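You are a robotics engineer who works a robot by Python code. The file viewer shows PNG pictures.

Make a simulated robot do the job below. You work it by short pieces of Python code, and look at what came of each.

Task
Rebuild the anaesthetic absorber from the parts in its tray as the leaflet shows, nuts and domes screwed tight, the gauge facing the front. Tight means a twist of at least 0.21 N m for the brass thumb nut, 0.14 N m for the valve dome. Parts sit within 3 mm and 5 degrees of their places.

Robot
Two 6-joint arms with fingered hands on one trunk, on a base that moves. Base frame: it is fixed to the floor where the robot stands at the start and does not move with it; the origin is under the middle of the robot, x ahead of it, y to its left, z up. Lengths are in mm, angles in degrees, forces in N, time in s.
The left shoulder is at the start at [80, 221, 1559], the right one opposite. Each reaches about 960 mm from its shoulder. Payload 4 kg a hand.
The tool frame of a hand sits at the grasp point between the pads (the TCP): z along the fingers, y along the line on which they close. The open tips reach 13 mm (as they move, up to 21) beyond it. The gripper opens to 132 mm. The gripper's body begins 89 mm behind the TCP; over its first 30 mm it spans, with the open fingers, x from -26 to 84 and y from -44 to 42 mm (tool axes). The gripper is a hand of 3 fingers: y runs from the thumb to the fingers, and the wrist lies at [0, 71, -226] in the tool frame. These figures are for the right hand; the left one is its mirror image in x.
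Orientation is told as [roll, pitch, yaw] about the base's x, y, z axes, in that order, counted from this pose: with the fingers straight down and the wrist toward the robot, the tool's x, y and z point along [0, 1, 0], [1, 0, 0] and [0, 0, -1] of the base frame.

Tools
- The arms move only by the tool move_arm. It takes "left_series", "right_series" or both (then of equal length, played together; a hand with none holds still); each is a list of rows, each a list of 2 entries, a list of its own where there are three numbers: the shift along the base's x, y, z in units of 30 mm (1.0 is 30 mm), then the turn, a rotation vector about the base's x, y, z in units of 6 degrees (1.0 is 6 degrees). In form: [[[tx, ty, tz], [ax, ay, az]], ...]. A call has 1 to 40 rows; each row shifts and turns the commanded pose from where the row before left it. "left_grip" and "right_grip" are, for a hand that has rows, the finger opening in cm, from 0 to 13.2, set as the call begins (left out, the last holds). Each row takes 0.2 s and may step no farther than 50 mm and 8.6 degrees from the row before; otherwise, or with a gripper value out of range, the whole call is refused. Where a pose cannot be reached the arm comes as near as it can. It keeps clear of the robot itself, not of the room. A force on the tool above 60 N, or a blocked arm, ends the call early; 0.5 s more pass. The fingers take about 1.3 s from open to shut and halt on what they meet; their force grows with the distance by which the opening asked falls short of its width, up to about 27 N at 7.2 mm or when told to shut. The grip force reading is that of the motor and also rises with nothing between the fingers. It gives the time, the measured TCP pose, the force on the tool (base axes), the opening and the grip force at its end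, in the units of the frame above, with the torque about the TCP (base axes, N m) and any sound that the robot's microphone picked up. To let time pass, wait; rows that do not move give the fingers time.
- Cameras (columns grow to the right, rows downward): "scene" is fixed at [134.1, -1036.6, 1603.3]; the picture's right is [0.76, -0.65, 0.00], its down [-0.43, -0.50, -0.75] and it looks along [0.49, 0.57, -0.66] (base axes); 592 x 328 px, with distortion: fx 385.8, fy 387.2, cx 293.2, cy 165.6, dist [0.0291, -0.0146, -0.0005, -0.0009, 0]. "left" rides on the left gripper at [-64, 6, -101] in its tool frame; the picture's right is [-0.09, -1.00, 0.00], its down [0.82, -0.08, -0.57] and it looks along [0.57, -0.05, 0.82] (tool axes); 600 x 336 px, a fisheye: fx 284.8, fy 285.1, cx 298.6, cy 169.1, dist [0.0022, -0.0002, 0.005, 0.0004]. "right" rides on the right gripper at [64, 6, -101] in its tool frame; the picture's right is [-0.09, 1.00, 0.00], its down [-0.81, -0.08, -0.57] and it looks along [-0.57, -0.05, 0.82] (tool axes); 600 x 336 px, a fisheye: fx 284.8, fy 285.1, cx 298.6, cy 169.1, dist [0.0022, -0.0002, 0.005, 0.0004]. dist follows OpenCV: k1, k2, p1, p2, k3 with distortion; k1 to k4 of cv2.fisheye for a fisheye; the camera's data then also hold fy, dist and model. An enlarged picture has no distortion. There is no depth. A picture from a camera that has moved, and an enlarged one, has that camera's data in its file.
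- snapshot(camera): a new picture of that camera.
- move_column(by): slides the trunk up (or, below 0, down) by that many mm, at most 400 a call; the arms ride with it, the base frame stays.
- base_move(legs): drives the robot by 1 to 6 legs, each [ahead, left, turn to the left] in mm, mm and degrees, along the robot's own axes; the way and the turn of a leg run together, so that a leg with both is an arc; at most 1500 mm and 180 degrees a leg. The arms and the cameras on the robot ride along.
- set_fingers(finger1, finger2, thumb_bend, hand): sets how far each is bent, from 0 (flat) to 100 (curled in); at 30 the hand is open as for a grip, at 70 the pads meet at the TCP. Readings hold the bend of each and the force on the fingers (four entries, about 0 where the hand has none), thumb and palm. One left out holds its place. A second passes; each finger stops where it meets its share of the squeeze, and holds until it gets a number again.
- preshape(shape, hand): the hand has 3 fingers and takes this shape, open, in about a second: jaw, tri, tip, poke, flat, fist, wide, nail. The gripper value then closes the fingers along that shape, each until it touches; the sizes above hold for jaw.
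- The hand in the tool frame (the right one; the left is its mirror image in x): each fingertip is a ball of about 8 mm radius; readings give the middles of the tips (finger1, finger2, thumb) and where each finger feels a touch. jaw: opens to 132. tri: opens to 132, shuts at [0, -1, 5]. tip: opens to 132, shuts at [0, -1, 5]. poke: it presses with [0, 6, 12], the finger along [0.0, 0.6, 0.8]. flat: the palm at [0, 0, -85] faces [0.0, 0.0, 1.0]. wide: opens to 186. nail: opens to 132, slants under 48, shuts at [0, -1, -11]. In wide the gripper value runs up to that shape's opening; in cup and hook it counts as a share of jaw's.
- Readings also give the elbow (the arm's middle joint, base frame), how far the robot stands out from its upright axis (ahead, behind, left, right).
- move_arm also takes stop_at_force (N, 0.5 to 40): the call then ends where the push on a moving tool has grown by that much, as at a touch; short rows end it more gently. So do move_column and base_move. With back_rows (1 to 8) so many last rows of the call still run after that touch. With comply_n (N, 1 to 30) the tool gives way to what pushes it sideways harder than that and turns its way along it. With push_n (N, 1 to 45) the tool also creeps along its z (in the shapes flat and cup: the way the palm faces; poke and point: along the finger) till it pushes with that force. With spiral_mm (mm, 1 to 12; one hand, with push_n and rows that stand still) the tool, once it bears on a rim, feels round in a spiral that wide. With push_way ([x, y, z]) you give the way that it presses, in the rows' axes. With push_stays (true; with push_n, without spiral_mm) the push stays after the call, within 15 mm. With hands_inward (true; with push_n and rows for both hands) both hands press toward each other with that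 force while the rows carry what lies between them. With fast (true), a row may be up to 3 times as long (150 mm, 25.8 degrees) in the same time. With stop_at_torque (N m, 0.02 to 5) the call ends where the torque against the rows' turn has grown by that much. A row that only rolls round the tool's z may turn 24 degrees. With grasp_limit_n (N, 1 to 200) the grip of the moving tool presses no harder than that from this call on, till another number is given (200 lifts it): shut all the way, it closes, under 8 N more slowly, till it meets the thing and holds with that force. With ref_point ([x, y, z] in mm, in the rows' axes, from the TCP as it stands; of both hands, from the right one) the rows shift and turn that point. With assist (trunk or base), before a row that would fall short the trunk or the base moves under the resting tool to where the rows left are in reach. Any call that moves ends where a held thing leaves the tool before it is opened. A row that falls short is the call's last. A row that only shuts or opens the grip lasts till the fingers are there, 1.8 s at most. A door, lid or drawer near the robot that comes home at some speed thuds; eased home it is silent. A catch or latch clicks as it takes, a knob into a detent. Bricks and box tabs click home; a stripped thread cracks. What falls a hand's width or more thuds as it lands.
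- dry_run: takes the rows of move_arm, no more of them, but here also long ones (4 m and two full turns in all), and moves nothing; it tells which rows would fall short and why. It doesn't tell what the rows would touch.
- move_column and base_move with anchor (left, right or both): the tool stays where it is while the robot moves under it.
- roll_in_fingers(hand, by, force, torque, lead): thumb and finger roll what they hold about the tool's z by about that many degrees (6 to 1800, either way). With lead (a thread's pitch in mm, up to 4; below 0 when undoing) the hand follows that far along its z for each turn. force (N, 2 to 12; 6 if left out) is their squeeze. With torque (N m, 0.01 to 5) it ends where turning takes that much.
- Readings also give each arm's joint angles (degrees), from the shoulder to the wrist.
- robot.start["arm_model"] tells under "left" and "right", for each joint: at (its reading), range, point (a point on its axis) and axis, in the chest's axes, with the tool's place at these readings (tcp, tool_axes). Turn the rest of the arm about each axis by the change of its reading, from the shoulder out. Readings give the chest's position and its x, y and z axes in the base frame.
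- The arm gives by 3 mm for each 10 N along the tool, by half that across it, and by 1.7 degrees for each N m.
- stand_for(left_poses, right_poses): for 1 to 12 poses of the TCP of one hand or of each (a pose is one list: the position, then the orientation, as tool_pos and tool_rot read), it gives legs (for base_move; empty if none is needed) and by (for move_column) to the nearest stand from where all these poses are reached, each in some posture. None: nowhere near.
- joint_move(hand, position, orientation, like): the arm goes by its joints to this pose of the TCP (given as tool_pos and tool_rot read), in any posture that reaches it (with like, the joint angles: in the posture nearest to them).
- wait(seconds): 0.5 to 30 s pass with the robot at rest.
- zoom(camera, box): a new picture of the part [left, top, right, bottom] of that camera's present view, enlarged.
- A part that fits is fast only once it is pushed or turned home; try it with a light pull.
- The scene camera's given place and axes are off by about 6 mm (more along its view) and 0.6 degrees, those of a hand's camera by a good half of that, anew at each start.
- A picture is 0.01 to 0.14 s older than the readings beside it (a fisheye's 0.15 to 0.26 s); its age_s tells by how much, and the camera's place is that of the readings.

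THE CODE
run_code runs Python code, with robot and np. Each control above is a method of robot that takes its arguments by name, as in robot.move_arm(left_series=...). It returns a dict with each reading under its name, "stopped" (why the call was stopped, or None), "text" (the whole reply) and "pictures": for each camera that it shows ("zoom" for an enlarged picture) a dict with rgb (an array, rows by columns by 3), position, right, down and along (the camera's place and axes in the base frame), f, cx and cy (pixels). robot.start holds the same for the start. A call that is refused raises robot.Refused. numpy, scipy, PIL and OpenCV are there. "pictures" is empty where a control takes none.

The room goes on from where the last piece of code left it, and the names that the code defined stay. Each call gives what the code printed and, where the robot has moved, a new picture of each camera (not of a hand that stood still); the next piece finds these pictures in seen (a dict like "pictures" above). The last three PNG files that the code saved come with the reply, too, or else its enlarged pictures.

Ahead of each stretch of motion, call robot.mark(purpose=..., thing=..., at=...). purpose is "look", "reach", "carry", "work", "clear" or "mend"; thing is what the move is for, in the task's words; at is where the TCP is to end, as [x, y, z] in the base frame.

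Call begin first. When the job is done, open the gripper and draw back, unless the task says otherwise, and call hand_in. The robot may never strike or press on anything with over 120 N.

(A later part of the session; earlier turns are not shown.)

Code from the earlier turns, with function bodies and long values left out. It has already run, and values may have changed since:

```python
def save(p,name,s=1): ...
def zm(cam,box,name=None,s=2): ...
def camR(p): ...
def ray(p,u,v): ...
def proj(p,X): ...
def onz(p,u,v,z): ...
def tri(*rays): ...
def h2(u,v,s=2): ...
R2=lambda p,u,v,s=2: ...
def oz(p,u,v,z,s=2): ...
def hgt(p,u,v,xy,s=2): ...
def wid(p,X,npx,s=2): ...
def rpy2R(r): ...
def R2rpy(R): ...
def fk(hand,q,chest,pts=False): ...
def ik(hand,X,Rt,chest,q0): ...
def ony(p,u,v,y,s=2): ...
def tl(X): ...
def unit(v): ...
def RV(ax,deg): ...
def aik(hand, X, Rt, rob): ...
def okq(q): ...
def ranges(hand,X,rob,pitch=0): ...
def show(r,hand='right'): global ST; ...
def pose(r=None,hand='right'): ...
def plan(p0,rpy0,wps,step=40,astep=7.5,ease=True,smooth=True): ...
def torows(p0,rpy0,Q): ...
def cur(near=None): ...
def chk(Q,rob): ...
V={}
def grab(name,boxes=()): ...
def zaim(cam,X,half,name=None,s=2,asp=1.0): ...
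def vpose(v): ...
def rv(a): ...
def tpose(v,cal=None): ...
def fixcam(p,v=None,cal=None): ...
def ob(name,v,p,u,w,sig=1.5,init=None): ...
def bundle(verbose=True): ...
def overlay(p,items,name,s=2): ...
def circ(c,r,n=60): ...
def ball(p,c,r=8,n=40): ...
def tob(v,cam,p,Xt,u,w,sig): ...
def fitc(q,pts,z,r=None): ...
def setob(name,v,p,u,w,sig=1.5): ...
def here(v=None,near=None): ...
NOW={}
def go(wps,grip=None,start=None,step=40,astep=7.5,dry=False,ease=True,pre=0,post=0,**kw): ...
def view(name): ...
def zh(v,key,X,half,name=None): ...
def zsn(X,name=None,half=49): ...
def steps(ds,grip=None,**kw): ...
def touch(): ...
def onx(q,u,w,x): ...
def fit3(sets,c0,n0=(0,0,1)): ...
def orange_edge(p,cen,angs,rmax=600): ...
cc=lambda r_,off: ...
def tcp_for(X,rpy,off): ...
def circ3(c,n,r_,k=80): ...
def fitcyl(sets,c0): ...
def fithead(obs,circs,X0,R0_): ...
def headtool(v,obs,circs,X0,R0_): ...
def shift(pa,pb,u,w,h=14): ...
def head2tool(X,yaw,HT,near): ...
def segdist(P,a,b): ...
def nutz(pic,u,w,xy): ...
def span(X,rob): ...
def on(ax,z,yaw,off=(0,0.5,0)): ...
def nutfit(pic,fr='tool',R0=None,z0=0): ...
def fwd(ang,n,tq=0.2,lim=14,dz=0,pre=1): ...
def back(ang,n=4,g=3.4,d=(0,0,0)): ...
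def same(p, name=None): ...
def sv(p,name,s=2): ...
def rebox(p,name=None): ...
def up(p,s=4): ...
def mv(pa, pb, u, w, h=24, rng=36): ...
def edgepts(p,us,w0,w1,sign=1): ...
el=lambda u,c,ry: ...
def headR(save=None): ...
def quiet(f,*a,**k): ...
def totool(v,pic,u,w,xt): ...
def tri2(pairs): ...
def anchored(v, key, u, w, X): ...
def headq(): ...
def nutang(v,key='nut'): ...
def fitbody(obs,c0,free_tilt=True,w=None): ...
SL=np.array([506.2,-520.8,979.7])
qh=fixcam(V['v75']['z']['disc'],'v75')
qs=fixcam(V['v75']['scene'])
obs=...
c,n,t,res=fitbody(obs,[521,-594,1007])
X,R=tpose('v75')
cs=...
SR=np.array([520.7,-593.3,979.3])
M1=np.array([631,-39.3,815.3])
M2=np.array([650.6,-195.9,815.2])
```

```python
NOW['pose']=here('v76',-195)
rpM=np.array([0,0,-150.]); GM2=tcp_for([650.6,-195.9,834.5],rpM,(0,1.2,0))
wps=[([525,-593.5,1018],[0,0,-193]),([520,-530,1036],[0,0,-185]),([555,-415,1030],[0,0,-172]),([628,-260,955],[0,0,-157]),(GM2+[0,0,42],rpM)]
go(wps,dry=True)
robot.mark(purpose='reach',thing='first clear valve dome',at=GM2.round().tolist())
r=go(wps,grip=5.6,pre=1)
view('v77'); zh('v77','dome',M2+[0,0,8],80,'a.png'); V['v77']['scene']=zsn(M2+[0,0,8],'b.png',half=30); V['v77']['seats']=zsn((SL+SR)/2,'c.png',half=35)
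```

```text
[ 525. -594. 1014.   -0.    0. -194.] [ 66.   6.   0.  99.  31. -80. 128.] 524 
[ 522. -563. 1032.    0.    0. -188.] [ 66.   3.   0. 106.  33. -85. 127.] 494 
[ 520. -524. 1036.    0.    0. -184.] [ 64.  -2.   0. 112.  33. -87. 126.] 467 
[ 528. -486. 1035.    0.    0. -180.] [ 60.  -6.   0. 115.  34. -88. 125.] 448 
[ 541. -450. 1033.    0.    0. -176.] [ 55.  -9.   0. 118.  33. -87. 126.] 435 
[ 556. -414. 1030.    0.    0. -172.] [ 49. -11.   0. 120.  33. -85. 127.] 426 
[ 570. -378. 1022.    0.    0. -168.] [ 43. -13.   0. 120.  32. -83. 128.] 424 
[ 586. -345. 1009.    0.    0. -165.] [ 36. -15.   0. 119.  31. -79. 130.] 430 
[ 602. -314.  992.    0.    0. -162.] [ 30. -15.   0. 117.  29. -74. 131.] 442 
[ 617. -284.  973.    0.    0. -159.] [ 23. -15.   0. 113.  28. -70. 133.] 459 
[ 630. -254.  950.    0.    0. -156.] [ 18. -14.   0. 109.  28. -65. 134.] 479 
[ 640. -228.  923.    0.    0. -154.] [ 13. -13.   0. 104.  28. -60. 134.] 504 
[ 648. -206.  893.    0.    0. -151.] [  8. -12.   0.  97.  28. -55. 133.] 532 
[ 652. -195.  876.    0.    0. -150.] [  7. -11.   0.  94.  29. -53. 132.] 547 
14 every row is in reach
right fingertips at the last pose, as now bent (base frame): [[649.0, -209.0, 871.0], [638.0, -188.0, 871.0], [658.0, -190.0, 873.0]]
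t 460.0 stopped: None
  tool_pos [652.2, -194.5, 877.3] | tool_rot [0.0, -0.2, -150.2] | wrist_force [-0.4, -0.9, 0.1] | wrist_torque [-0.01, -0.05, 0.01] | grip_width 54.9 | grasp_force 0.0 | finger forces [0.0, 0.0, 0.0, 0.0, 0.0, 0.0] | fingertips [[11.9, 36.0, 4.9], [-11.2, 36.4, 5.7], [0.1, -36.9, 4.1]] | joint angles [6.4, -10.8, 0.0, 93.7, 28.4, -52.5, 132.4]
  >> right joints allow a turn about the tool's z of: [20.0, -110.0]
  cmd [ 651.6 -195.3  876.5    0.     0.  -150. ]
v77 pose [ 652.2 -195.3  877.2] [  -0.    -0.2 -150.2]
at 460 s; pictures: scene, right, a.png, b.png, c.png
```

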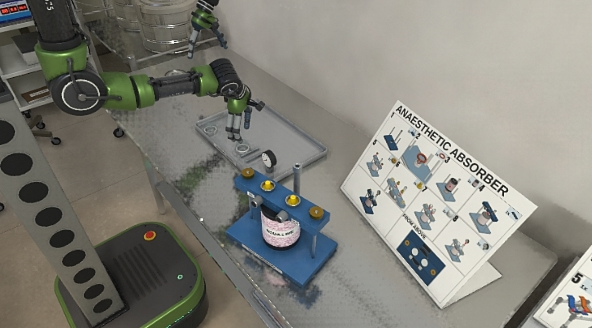

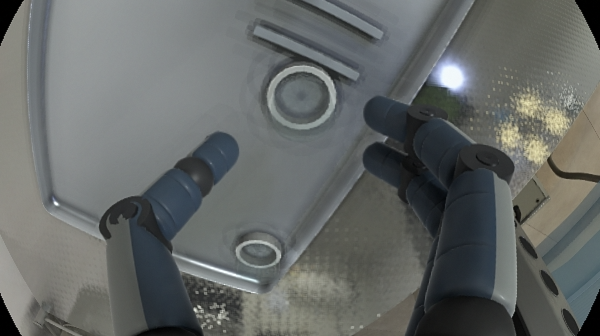

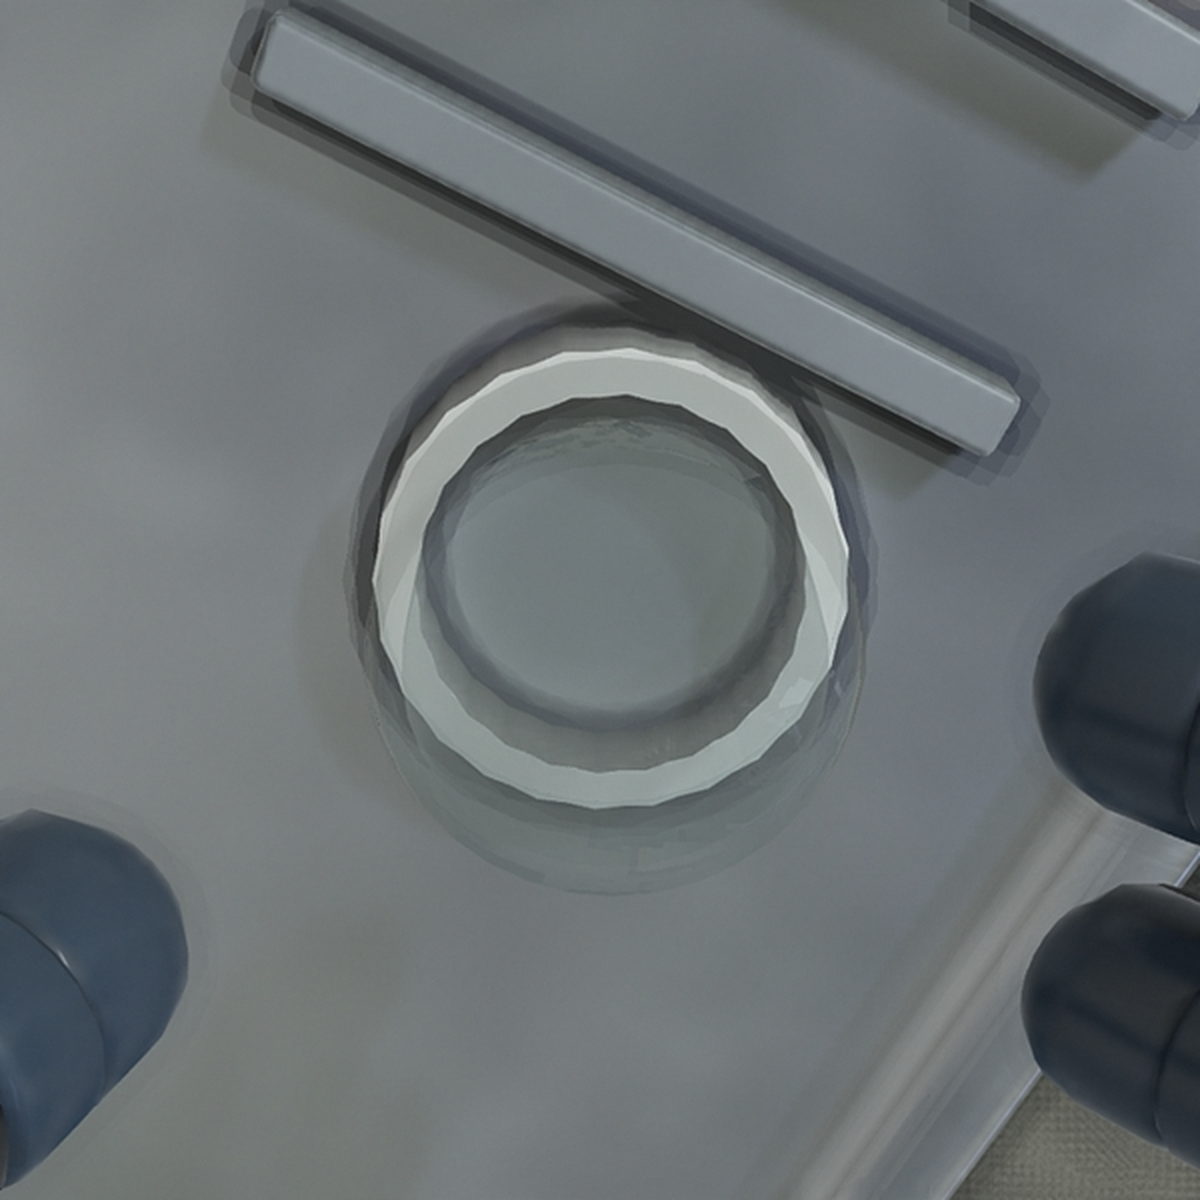

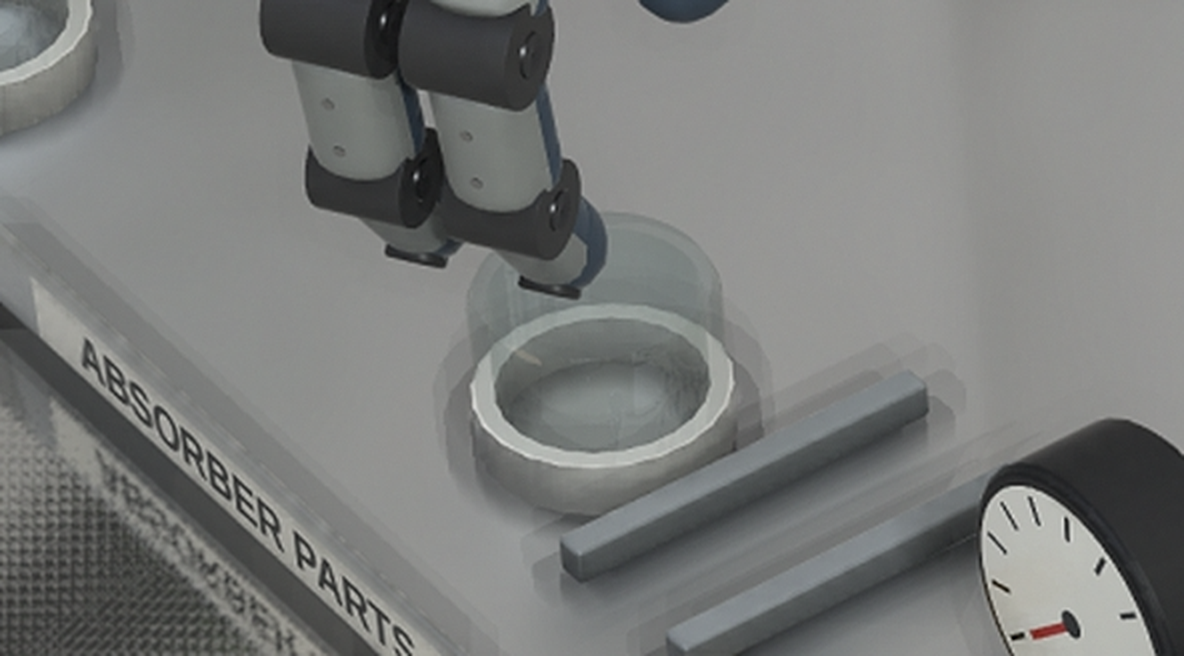

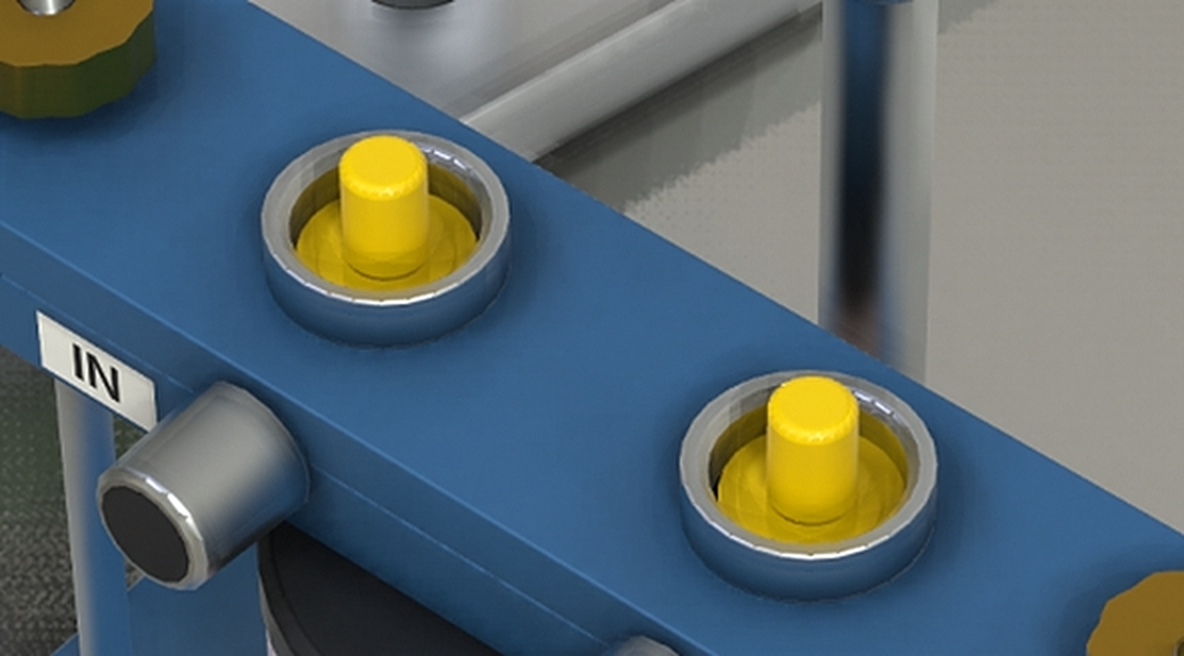

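```python
qh=fixcam(V['v77']['z']['dome'],'v77'); qs=fixcam(V['v77']['scene'])
ho=[(373,582),(400,465),(495,380),(627,348),(748,395),(828,485),(849,560),(820,690),(720,780),(598,808),(480,770),(397,680)]
hi=[(418,565),(447,480),(535,408),(625,394),(715,420),(790,510),(807,590),(775,690),(690,757),(598,772),(500,745),(435,665)]
so=[(471,392),(500,340),(560,312),(610,305),(690,322),(734,380),(700,435),(600,467),(510,445)]
for z in (814,815,816): print(z,fitc(qh,ho,z)[:3],fitc(qh,hi,z)[:3],fitc(qs,so,z)[:3])
ht=[(368,690),(400,778),(490,862),(605,895),(720,868),(820,790),(862,690)]
st=[(480,272),(610,211),(680,227),(715,262)]
for z in (832,834,836,838): print(z,fitc(qh,ht,z)[:3],fitc(qs,st,z,19.5)[:3])
q=fixcam(V['v76']['z']['dome2'],'v76'); c=fitc(q,[(411,510),(600,400),(790,508),(600,611)],815.2)[0]; print(c)
for z in (834,836,838): print(z,fitc(q,[(425,690),(470,750),(600,779),(740,745),(785,690)],z)[:3])
```

```text
814 (array([ 650.3, -195.1,  814. ]), np.float64(21.66), 0.35) (array([ 650.3, -195.2,  814. ]), np.float64(17.92), 0.33) (array([ 650.3, -194.5,  814. ]), np.float64(21.32), 0.43)
815 (array([ 650.5, -195.5,  815. ]), np.float64(21.53), 0.35) (array([ 650.4, -195.5,  815. ]), np.float64(17.81), 0.33) (array([ 649.7, -195.6,  815. ]), np.float64(21.29), 0.43)
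816 (array([ 650.7, -195.8,  816. ]), np.float64(21.4), 0.34) (array([ 650.6, -195.8,  816. ]), np.float64(17.71), 0.32) (array([ 649. , -196.6,  816. ]), np.float64(21.26), 0.43)
832 (array([ 650.1, -195. ,  832. ]), np.float64(20.78), 0.21) (array([ 653. , -191.4,  832. ]), 19.5, 0.18)
834 (array([ 650.5, -195.7,  834. ]), np.float64(20.5), 0.21) (array([ 651.6, -193.7,  834. ]), 19.5, 0.14)
836 (array([ 650.9, -196.5,  836. ]), np.float64(20.22), 0.21) (array([ 650.2, -195.9,  836. ]), 19.5, 0.11)
838 (array([ 651.3, -197.3,  838. ]), np.float64(19.94), 0.21) (array([ 648.8, -198.2,  838. ]), 19.5, 0.07)
[ 649.3 -199.   815.2]
834 (array([ 650.4, -196.2,  834. ]), np.float64(19.86), 0.17)
836 (array([ 649.3, -199.7,  836. ]), np.float64(19.71), 0.17)
838 (array([ 648.2, -203.1,  838. ]), np.float64(19.56), 0.16)
at 460 s; pictures: none, as the robot has not moved
```

```python
NOW['pose']=here('v77',-150)
M2=np.array([650.4,-195.5,815.0]); GM2=tcp_for([650.4,-195.5,834.0],rpM,(0,1.0,0))
r=go([(GM2+[0,0,18],rpM),(GM2,rpM)],grip=5.0,step=9)
view('v78'); zh('v78','dome',M2+[0,0,8],80,'a.png')
```

```text
t 462.4 stopped: None
  tool_pos [650.7, -193.1, 834.5] | tool_rot [0.0, 0.1, -149.8] | wrist_force [-0.2, -0.6, -0.4] | wrist_torque [-0.01, 0.03, 0.01] | grip_width 49.7 | grasp_force 0.0 | finger forces [0.0, 0.1, 0.1, 0.0, 0.0, 0.0] | fingertips [[12.1, 33.6, 5.5], [-12.2, 33.1, 5.1], [-0.1, -34.3, 3.8]] | joint angles [6.4, -9.2, 0.0, 84.7, 32.2, -46.0, 126.7]
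  >> right joints allow a turn about the tool's z of: [20.0, -320.0]
  cmd [ 651.3 -195.   834.     0.     0.  -150. ]
v78 pose [ 650.  -194.1  834.5] [   0.     0.1 -149.8]
at 462 s; pictures: scene, right, a.png
```

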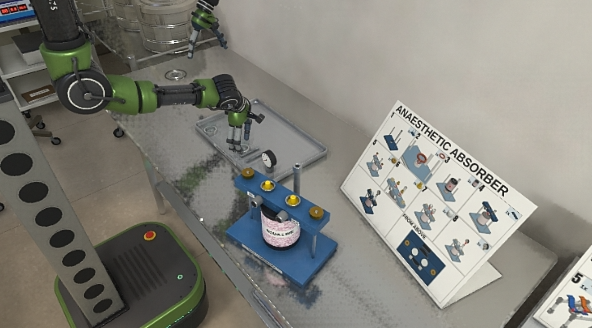

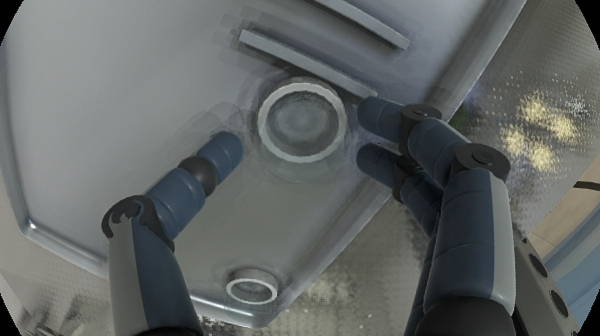

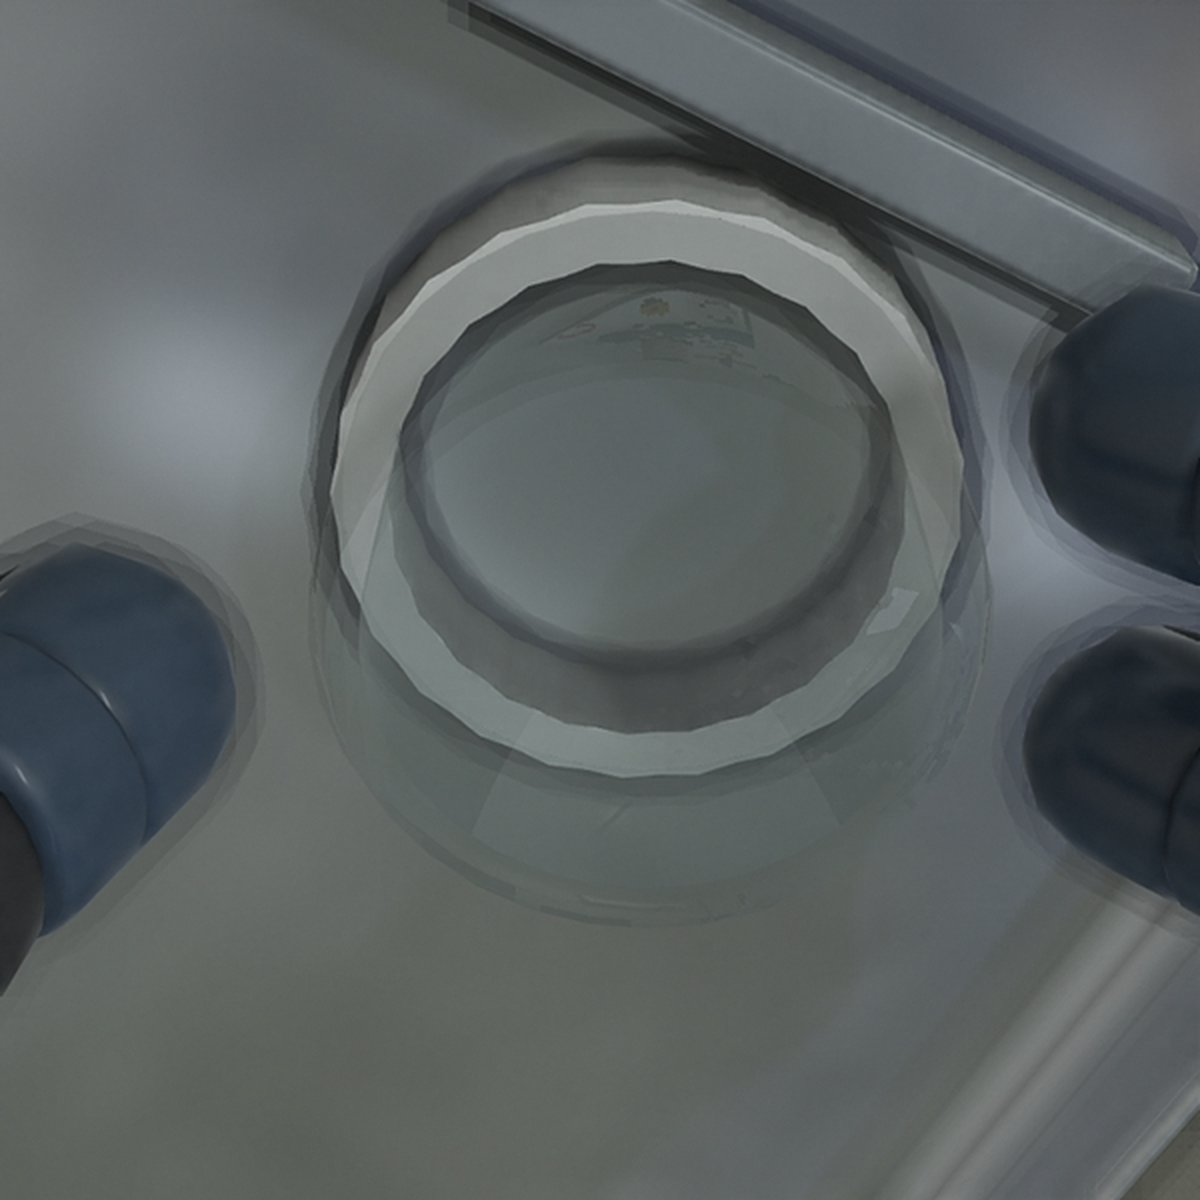

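```python
qt=fixcam(V['v78']['z']['dome'],'tool')
ho=[(331,492),(372,340),(498,234),(672,199),(838,262),(940,380),(964,462),(940,615),(830,735),(697,775),(550,762),(417,692)]
print([ (z,fitc(qt,ho,z)[:3]) for z in (19,19.5,20)])
c=fitc(qt,ho,19.5)[0]; R=rpy2R([0,0,-150]); d=R@np.array([c[0],c[1]-1.0,0]); print(d)
r=steps([[d[0],d[1],-0.3],[0,0,0],[0,0,0]],grip=0,grasp_limit_n=10); touch()
robot.mark(purpose='carry',thing='first clear valve dome',at=[521,-593,1005])
r=steps([6,10,14,18]); touch()
view('v79'); X,R=tpose('v79'); zh('v79','dome',X+[0,0,-14],80,'a.png'); V['v79']['scene']=zsn(X+[0,0,-14],'b.png',half=30)
```

```text
[(19, (array([ 1.9,  1.5, 19. ]), np.float64(21.76), 0.53)), (19.5, (array([ 1.6,  1.5, 19.5]), np.float64(21.85), 0.53)), (20, (array([ 1.4,  1.5, 20. ]), np.float64(21.93), 0.53))]
[ 0.4 -1.6  0. ]
t 463.5 stopped: None
  tool_pos [651.8, -195.1, 832.7] | tool_rot [0.0, 0.1, -149.8] | wrist_force [-0.2, -0.4, 0.9] | wrist_torque [-0.01, 0.03, -0.03] | grip_width 36.4 | grasp_force 9.8 | finger forces [3.5, 4.5, 0.0, 0.0, 7.8, 0.0] | fingertips [[11.4, 24.8, 4.5], [-12.7, 25.9, 4.8], [-0.5, -26.5, 4.4]] | joint angles [6.7, -9.1, 0.0, 84.3, 32.4, -46.0, 126.3]
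  >> right joints allow a turn about the tool's z of: [20.0, -320.0]
  touch [[9.0, 19.0, 4.9], [-10.2, 19.6, 4.8], [-1.8, -20.0, 3.6]] mean force [-0.21, -0.2, 0.32]
t 464.8 stopped: None
  tool_pos [651.5, -195.5, 880.7] | tool_rot [0.2, 0.2, -149.8] | wrist_force [0.3, 0.1, -0.8] | wrist_torque [0.0, -0.01, 0.02] | grip_width 36.0 | grasp_force 10.1 | finger forces [4.2, 5.3, 0.1, 0.1, 9.5, 0.0] | fingertips [[11.4, 24.8, 4.5], [-12.7, 25.9, 4.8], [0.1, -25.4, 3.4]] | joint angles [6.8, -11.3, 0.0, 94.7, 29.0, -53.0, 131.6]
  >> right joints allow a turn about the tool's z of: [20.0, -110.0]
  touch [[8.9, 20.0, 5.3], [-10.7, 21.0, 5.4], [-1.0, -19.8, 4.1]] mean force None
v79 pose [ 650.6 -195.9  880.9] [   0.2    0.2 -149.8]
at 465 s; pictures: scene, right, a.png, b.png
```

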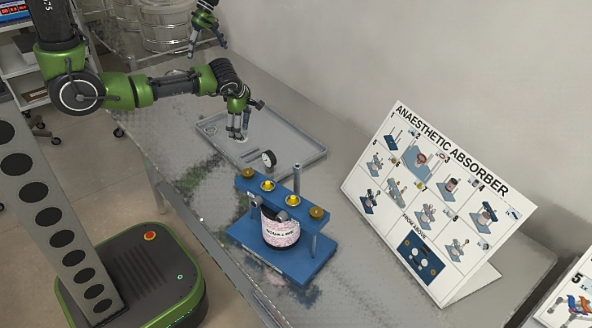

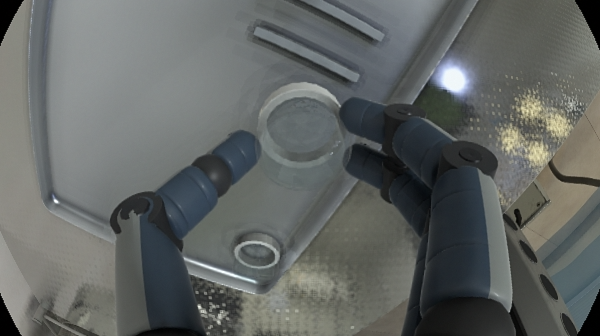

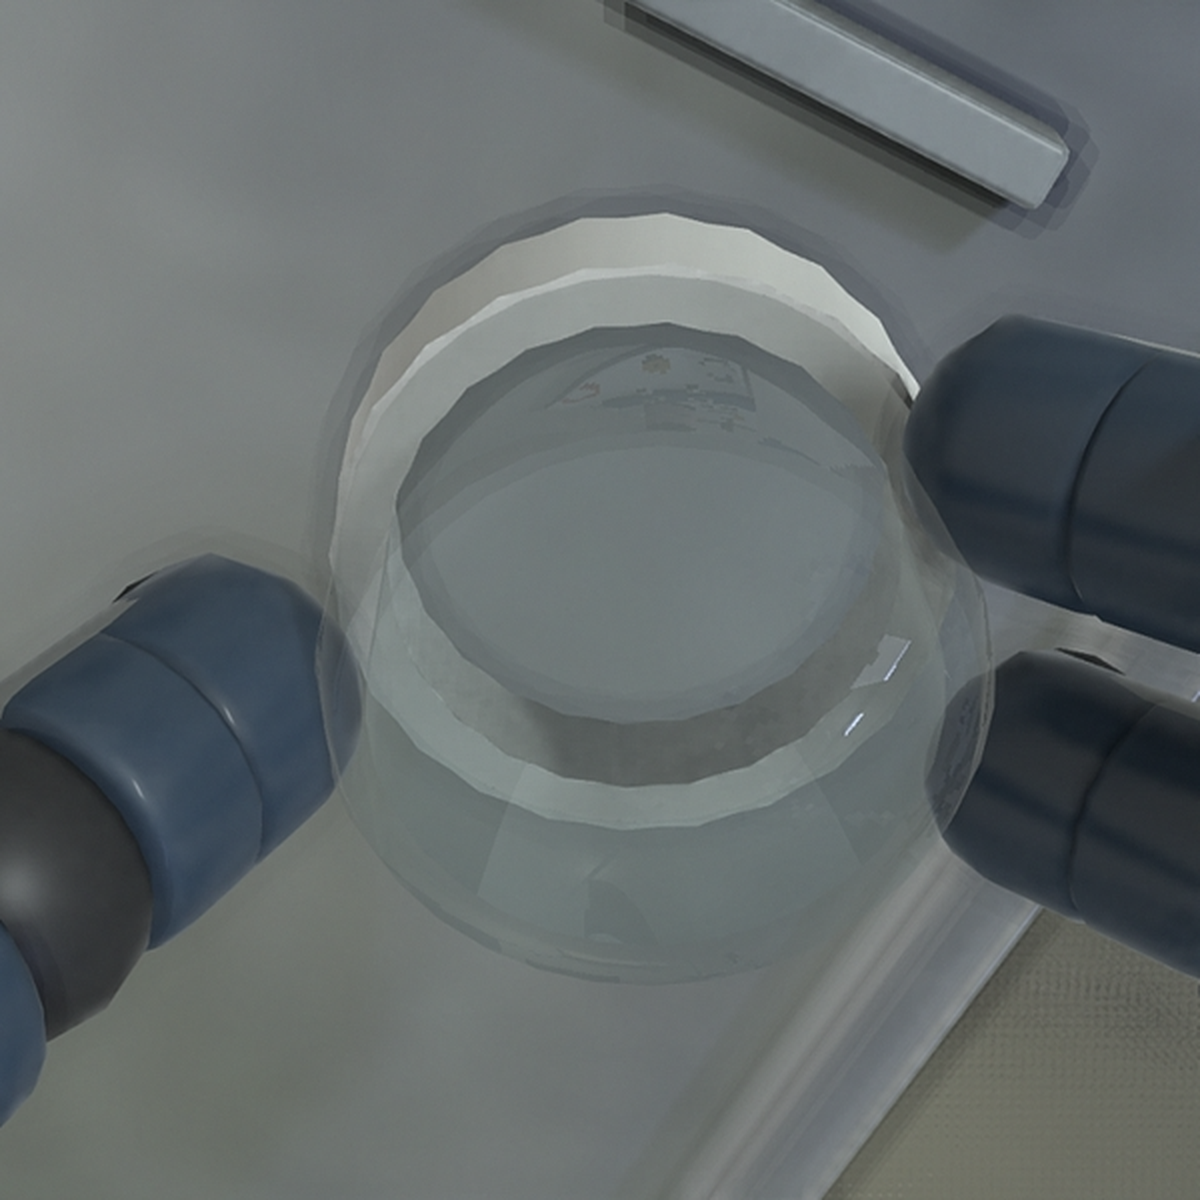

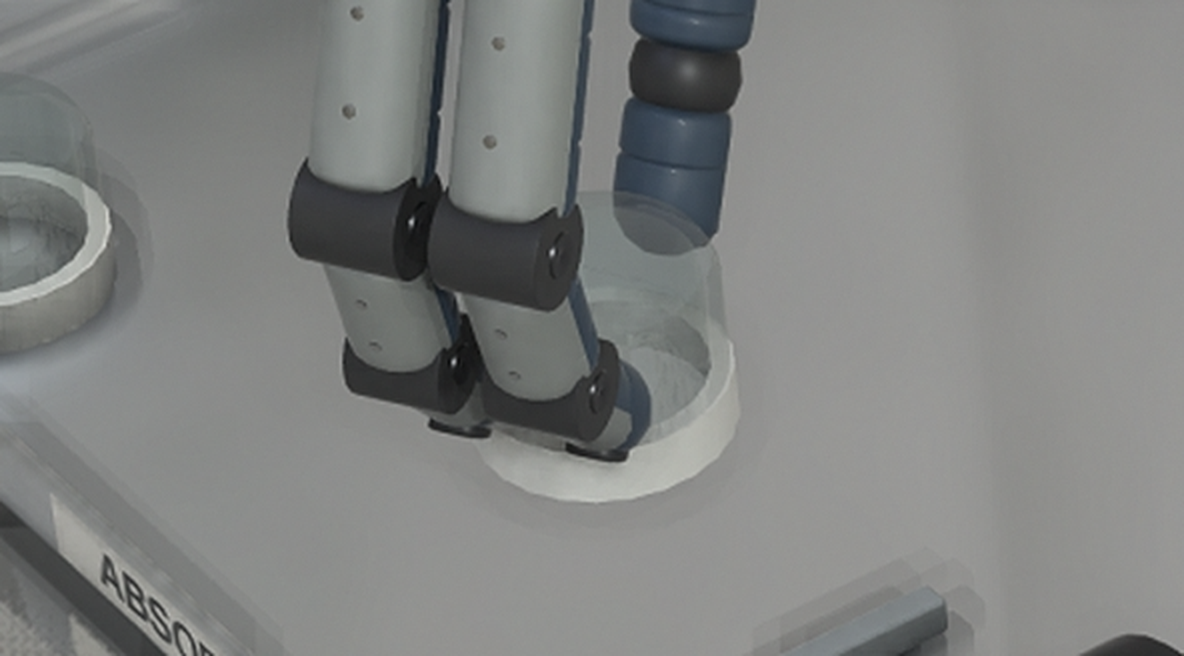

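```python
NOW['pose']=here('v79',-150)
rpS=np.array([0,0,-150.]); H=tcp_for([SR[0],SR[1],1034],rpS,(0.3,1.2,0))
wps=[([636,-245,960],[0,0,-152]),([570,-390,1040],[0,0,-156]),([520,-505,1050],[0,0,-157]),([519,-570,1044],[0,0,-153]),(H,rpS)]
go(wps,dry=True,step=38)
r=go(wps,step=38); touch()
view('v80'); X,R=tpose('v80'); zh('v80','dome',X+[0,0,-26],80,'a.png'); V['v80']['scene']=zsn(X+[0,0,-36],'b.png',half=30)
```

```text
[ 649. -204.  898.    0.    0. -150.] [  8. -12.   0.  98.  28. -56. 132.] 528 
[ 644. -222.  931.    0.    0. -151.] [ 12. -13.   0. 104.  28. -62. 133.] 500 
[ 636. -245.  960.    0.    0. -152.] [ 16. -13.   0. 110.  29. -68. 132.] 475 
[ 625. -272.  984.    0.    0. -153.] [ 22. -13.   0. 114.  30. -74. 130.] 455 
[ 612. -301. 1004.    0.    0. -154.] [ 28. -13.   0. 117.  32. -80. 127.] 440 
[ 597. -332. 1021.    0.    0. -155.] [ 34. -12.   0. 119.  34. -85. 124.] 429 
[ 582. -364. 1034.    0.    0. -156.] [ 41. -11.   0. 120.  36. -90. 121.] 424 
[ 566. -398. 1041.    0.    0. -156.] [ 47.  -9.   0. 120.  37. -94. 117.] 428 
[ 548. -431. 1045.    0.    0. -157.] [ 54.  -7.   0. 118.  39. -99. 113.] 435 
[ 530. -464. 1049.    0.    0. -157.] [  59.   -4.    0.  116.   40. -102.  110.] 446 
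[ 520. -500. 1050.    0.    0. -157.] [  64.    0.    0.  112.   41. -104.  107.] 466 
[ 519. -538. 1048.    0.    0. -156.] [  66.    5.    0.  105.   42. -106.  103.] 496 
[ 519. -576. 1042.    0.    0. -152.] [  68.   11.    0.   97.   42. -107.   98.] 531 
[ 522. -592. 1034.    0.    0. -150.] [  68.   14.    0.   92.   42. -107.   94.] 552 
14 every row is in reach
right fingertips at the last pose, as now bent (base frame): [[506.0, -615.0, 1028.0], [493.0, -594.0, 1029.0], [544.0, -579.0, 1030.0]]
t 468.2 stopped: None
  tool_pos [522.2, -591.3, 1032.1] | tool_rot [-0.2, 0.0, -150.0] | wrist_force [0.7, 0.5, -0.4] | wrist_torque [-0.02, -0.03, 0.03] | grip_width 35.9 | grasp_force 10.0 | finger forces [4.4, 5.2, 0.0, 0.0, 9.3, 0.0] | fingertips [[12.2, 24.6, 5.0], [-12.7, 25.9, 4.8], [-0.3, -26.8, 4.6]] | joint angles [68.7, 13.4, 0.0, 92.5, 42.0, -107.8, 94.1]
  >> right joints allow a turn about the tool's z of: [80.0, -10.0]
  cmd [ 521.6 -592.4 1034.     0.     0.  -150. ]
  touch [[8.9, 19.3, 4.6], [-10.4, 19.9, 5.4], [-1.6, -20.0, 4.1]] mean force None
v80 pose [ 521.7 -591.5 1033.5] [  -0.3    0.  -150. ]
at 468 s; pictures: scene, right, a.png, b.png
```

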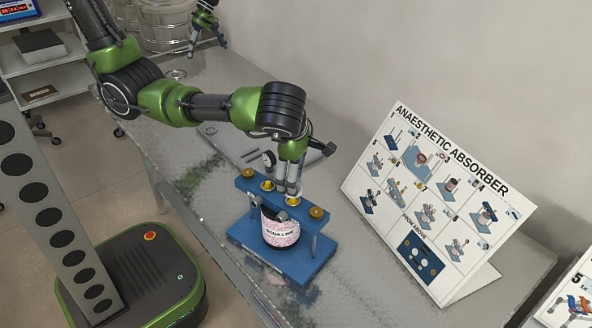

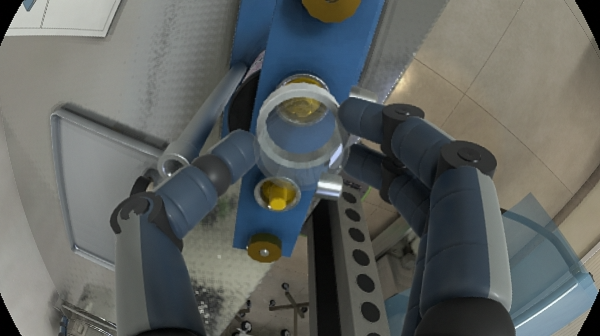

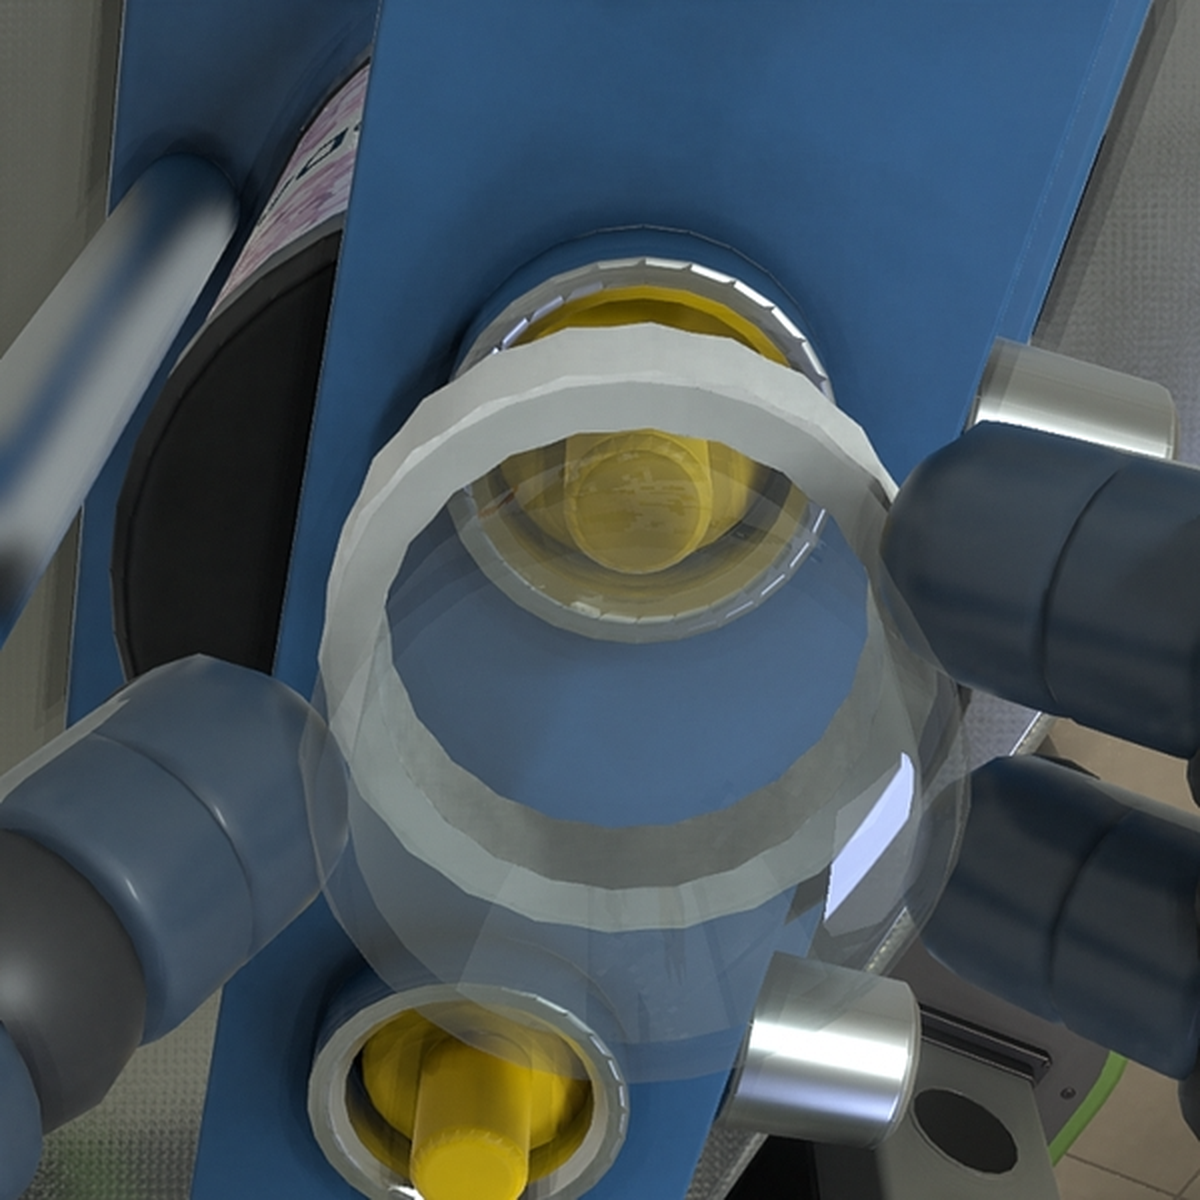

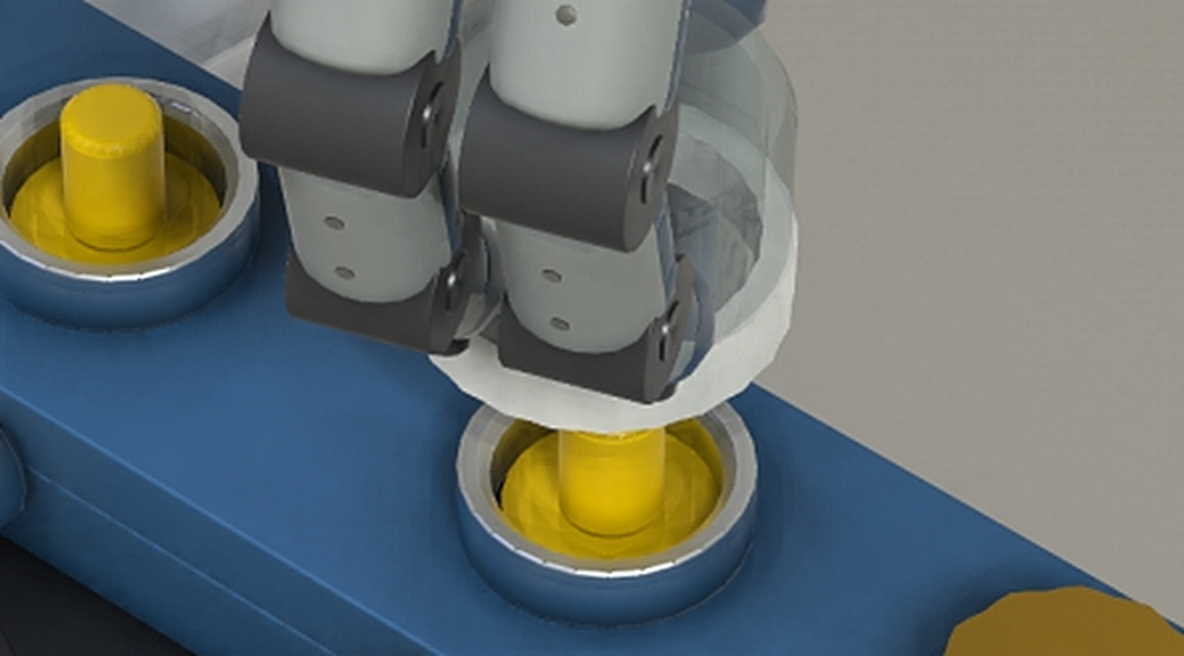

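```python
qh=fixcam(V['v80']['z']['dome'],'v80'); qs=fixcam(V['v80']['scene'])
top_o=[(319,660),(328,585),(360,510),(415,447),(487,402),(567,375),(655,370),(740,388),(815,428),(700,925),(620,931),(535,920),(460,895),(395,853)]
bot_o=[(372,460),(425,398),(495,352),(570,328),(655,323),(733,338),(803,375),(860,427)]
top_i=[(386,607),(413,543),(462,490),(520,450),(586,430),(657,428),(725,443),(785,478),(835,525),(868,578),(735,868),(670,888),(597,888),(530,872),(470,843),(420,797)]
bot_i=[(395,665),(420,720),(468,770),(530,808),(600,827),(668,826),(737,803),(795,765),(840,710),(865,645)]
clear=[(300,770),(330,895),(400,990),(500,1052),(640,1083),(780,1052),(900,960),(962,840)]
sb=[(432,362),(468,394),(515,416),(575,430),(635,431),(695,416),(745,387),(777,352)]
obs=[(qh,top_o,21.85,10.3),(qh,bot_o,21.85,0),(qh,top_i,18.0,10.3),(qh,bot_i,18.0,0.8),(qh,clear,20.5,29.3),(qs,sb,21.85,0)]
c,n,t,res=fitbody(obs,[521,-593,1005]); print(c,n,t,res)
X,R=tpose('v80'); print('tool',R.T@(c-X),R.T@n)
c2=fitbody(obs[:5],[521,-593,1005])[:3]; print('hand only',c2)
seat=[(465,375),(500,325),(560,275),(645,257),(720,270),(790,320),(832,390),(452,500),(490,580),(560,627),(640,642),(720,630),(790,590)]
print(fitbody([(qh,seat,17.15,0)],SR,False)); print(fitc(qh,seat,979.3))
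print(fitbody([(qh,seat,17.15,0),(qs,[(457,468),(480,410),(745,420),(757,470),(730,535),(610,577),(490,540)],17.0,0)],SR,False))
```

```text
[ 520.9 -591.  1005.6] [-0. -0.  1.] 0.5 [-0.2 -0.2  0.   0.1  0.   0.1  0.1 -0.  -0.3 -0.2 -0.4 -0.2  0.3  0.6 -0.1 -0.2 -0.2 -0.2 -0.2 -0.1 -0.2 -0.2 -0.5 -0.2 -0.2  0.1  0.2  0.1  0.1
 -0.2 -0.3 -0.2 -0.3 -0.2 -0.3 -0.3 -0.1 -0.1 -0.2 -0.1 -0.2 -0.   0.2  0.3  0.1  0.  -0.1 -0.2  0.2 -0.5 -0.5 -0.3  0.4  0.2 -0.1 -0.  -0.3 -0.2
 -0.4 -0.2  0.1  0.1  0.  -0. ]
tool [-0.7  0.4 27.9] [-0.  0. -1.]
hand only (array([ 520.8, -590.7, 1005.1]), array([-0., -0.,  1.]), 0.8)
(array([ 519.7, -592.5,  978.2]), array([0., 0., 1.]), 0.0, array([-0.2, -0.2,  0.3,  0.2,  0.2, -0.2, -0.3, -0.1,  0.3, -0. , -0.3, -0. ,  0.4]))
(array([ 519.9, -592.8,  979.3]), np.float64(17.03), 0.37, array([645.6, 463.5]))
(array([ 520.1, -593.2,  979.6]), array([0., 0., 1.]), 0.0, array([-0.5, -0.6, -0.1, -0.2, -0.2, -0.5, -0.6, -0.2,  0.3,  0.1, -0.1,  0.1,  0.4, -0.4, -0.6,  0.6,  0.3,  0.7,  0.1,  0.2]))
at 468 s; pictures: none, as the robot has not moved
```

```python
r=steps([[-0.5,-1.1,-4],[-0.4,-0.9,-5],-5,-5,-3,-2,-2,-2,-2,-2,-2],stop_at_force=4)
touch()
view('v81'); X,R=tpose('v81'); zh('v81','dome',X+[0,0,-18],80,'a.png'); V['v81']['scene']=zsn(SR+[0,0,5],'b.png',half=30)
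```

```text
t 471.1 stopped: stopped in row 11 (right hand): the force on the tool changed by as much as was asked; the commanded pose now lies on the row's line, as far along as the tool got
  tool_pos [520.9, -593.6, 1005.1] | tool_rot [-0.2, -0.1, -150.0] | wrist_force [-0.3, 1.5, 0.8] | wrist_torque [0.01, -0.02, 0.0] | grip_width 35.9 | grasp_force 10.0 | finger forces [4.7, 5.4, 0.0, 0.0, 9.9, 0.1] | fingertips [[12.2, 24.6, 5.0], [-11.9, 25.5, 4.9], [-0.3, -26.8, 4.6]] | joint angles [68.9, 13.1, 0.0, 88.1, 41.1, -104.2, 90.7]
  >> right joints allow a turn about the tool's z of: [80.0, -20.0] / stopped in row 11 (right hand): the force on the tool changed by as much as was asked; the commanded pose now lies on the row's line, as far along as the tool got
  touch [[8.4, 18.3, 4.8], [-10.0, 20.1, 5.4], [-0.4, -21.2, 4.0]] mean force None
v81 pose [ 520.7 -593.8 1005.2] [  -0.3   -0.  -150. ]
at 471 s; pictures: scene, right, a.png, b.png
```

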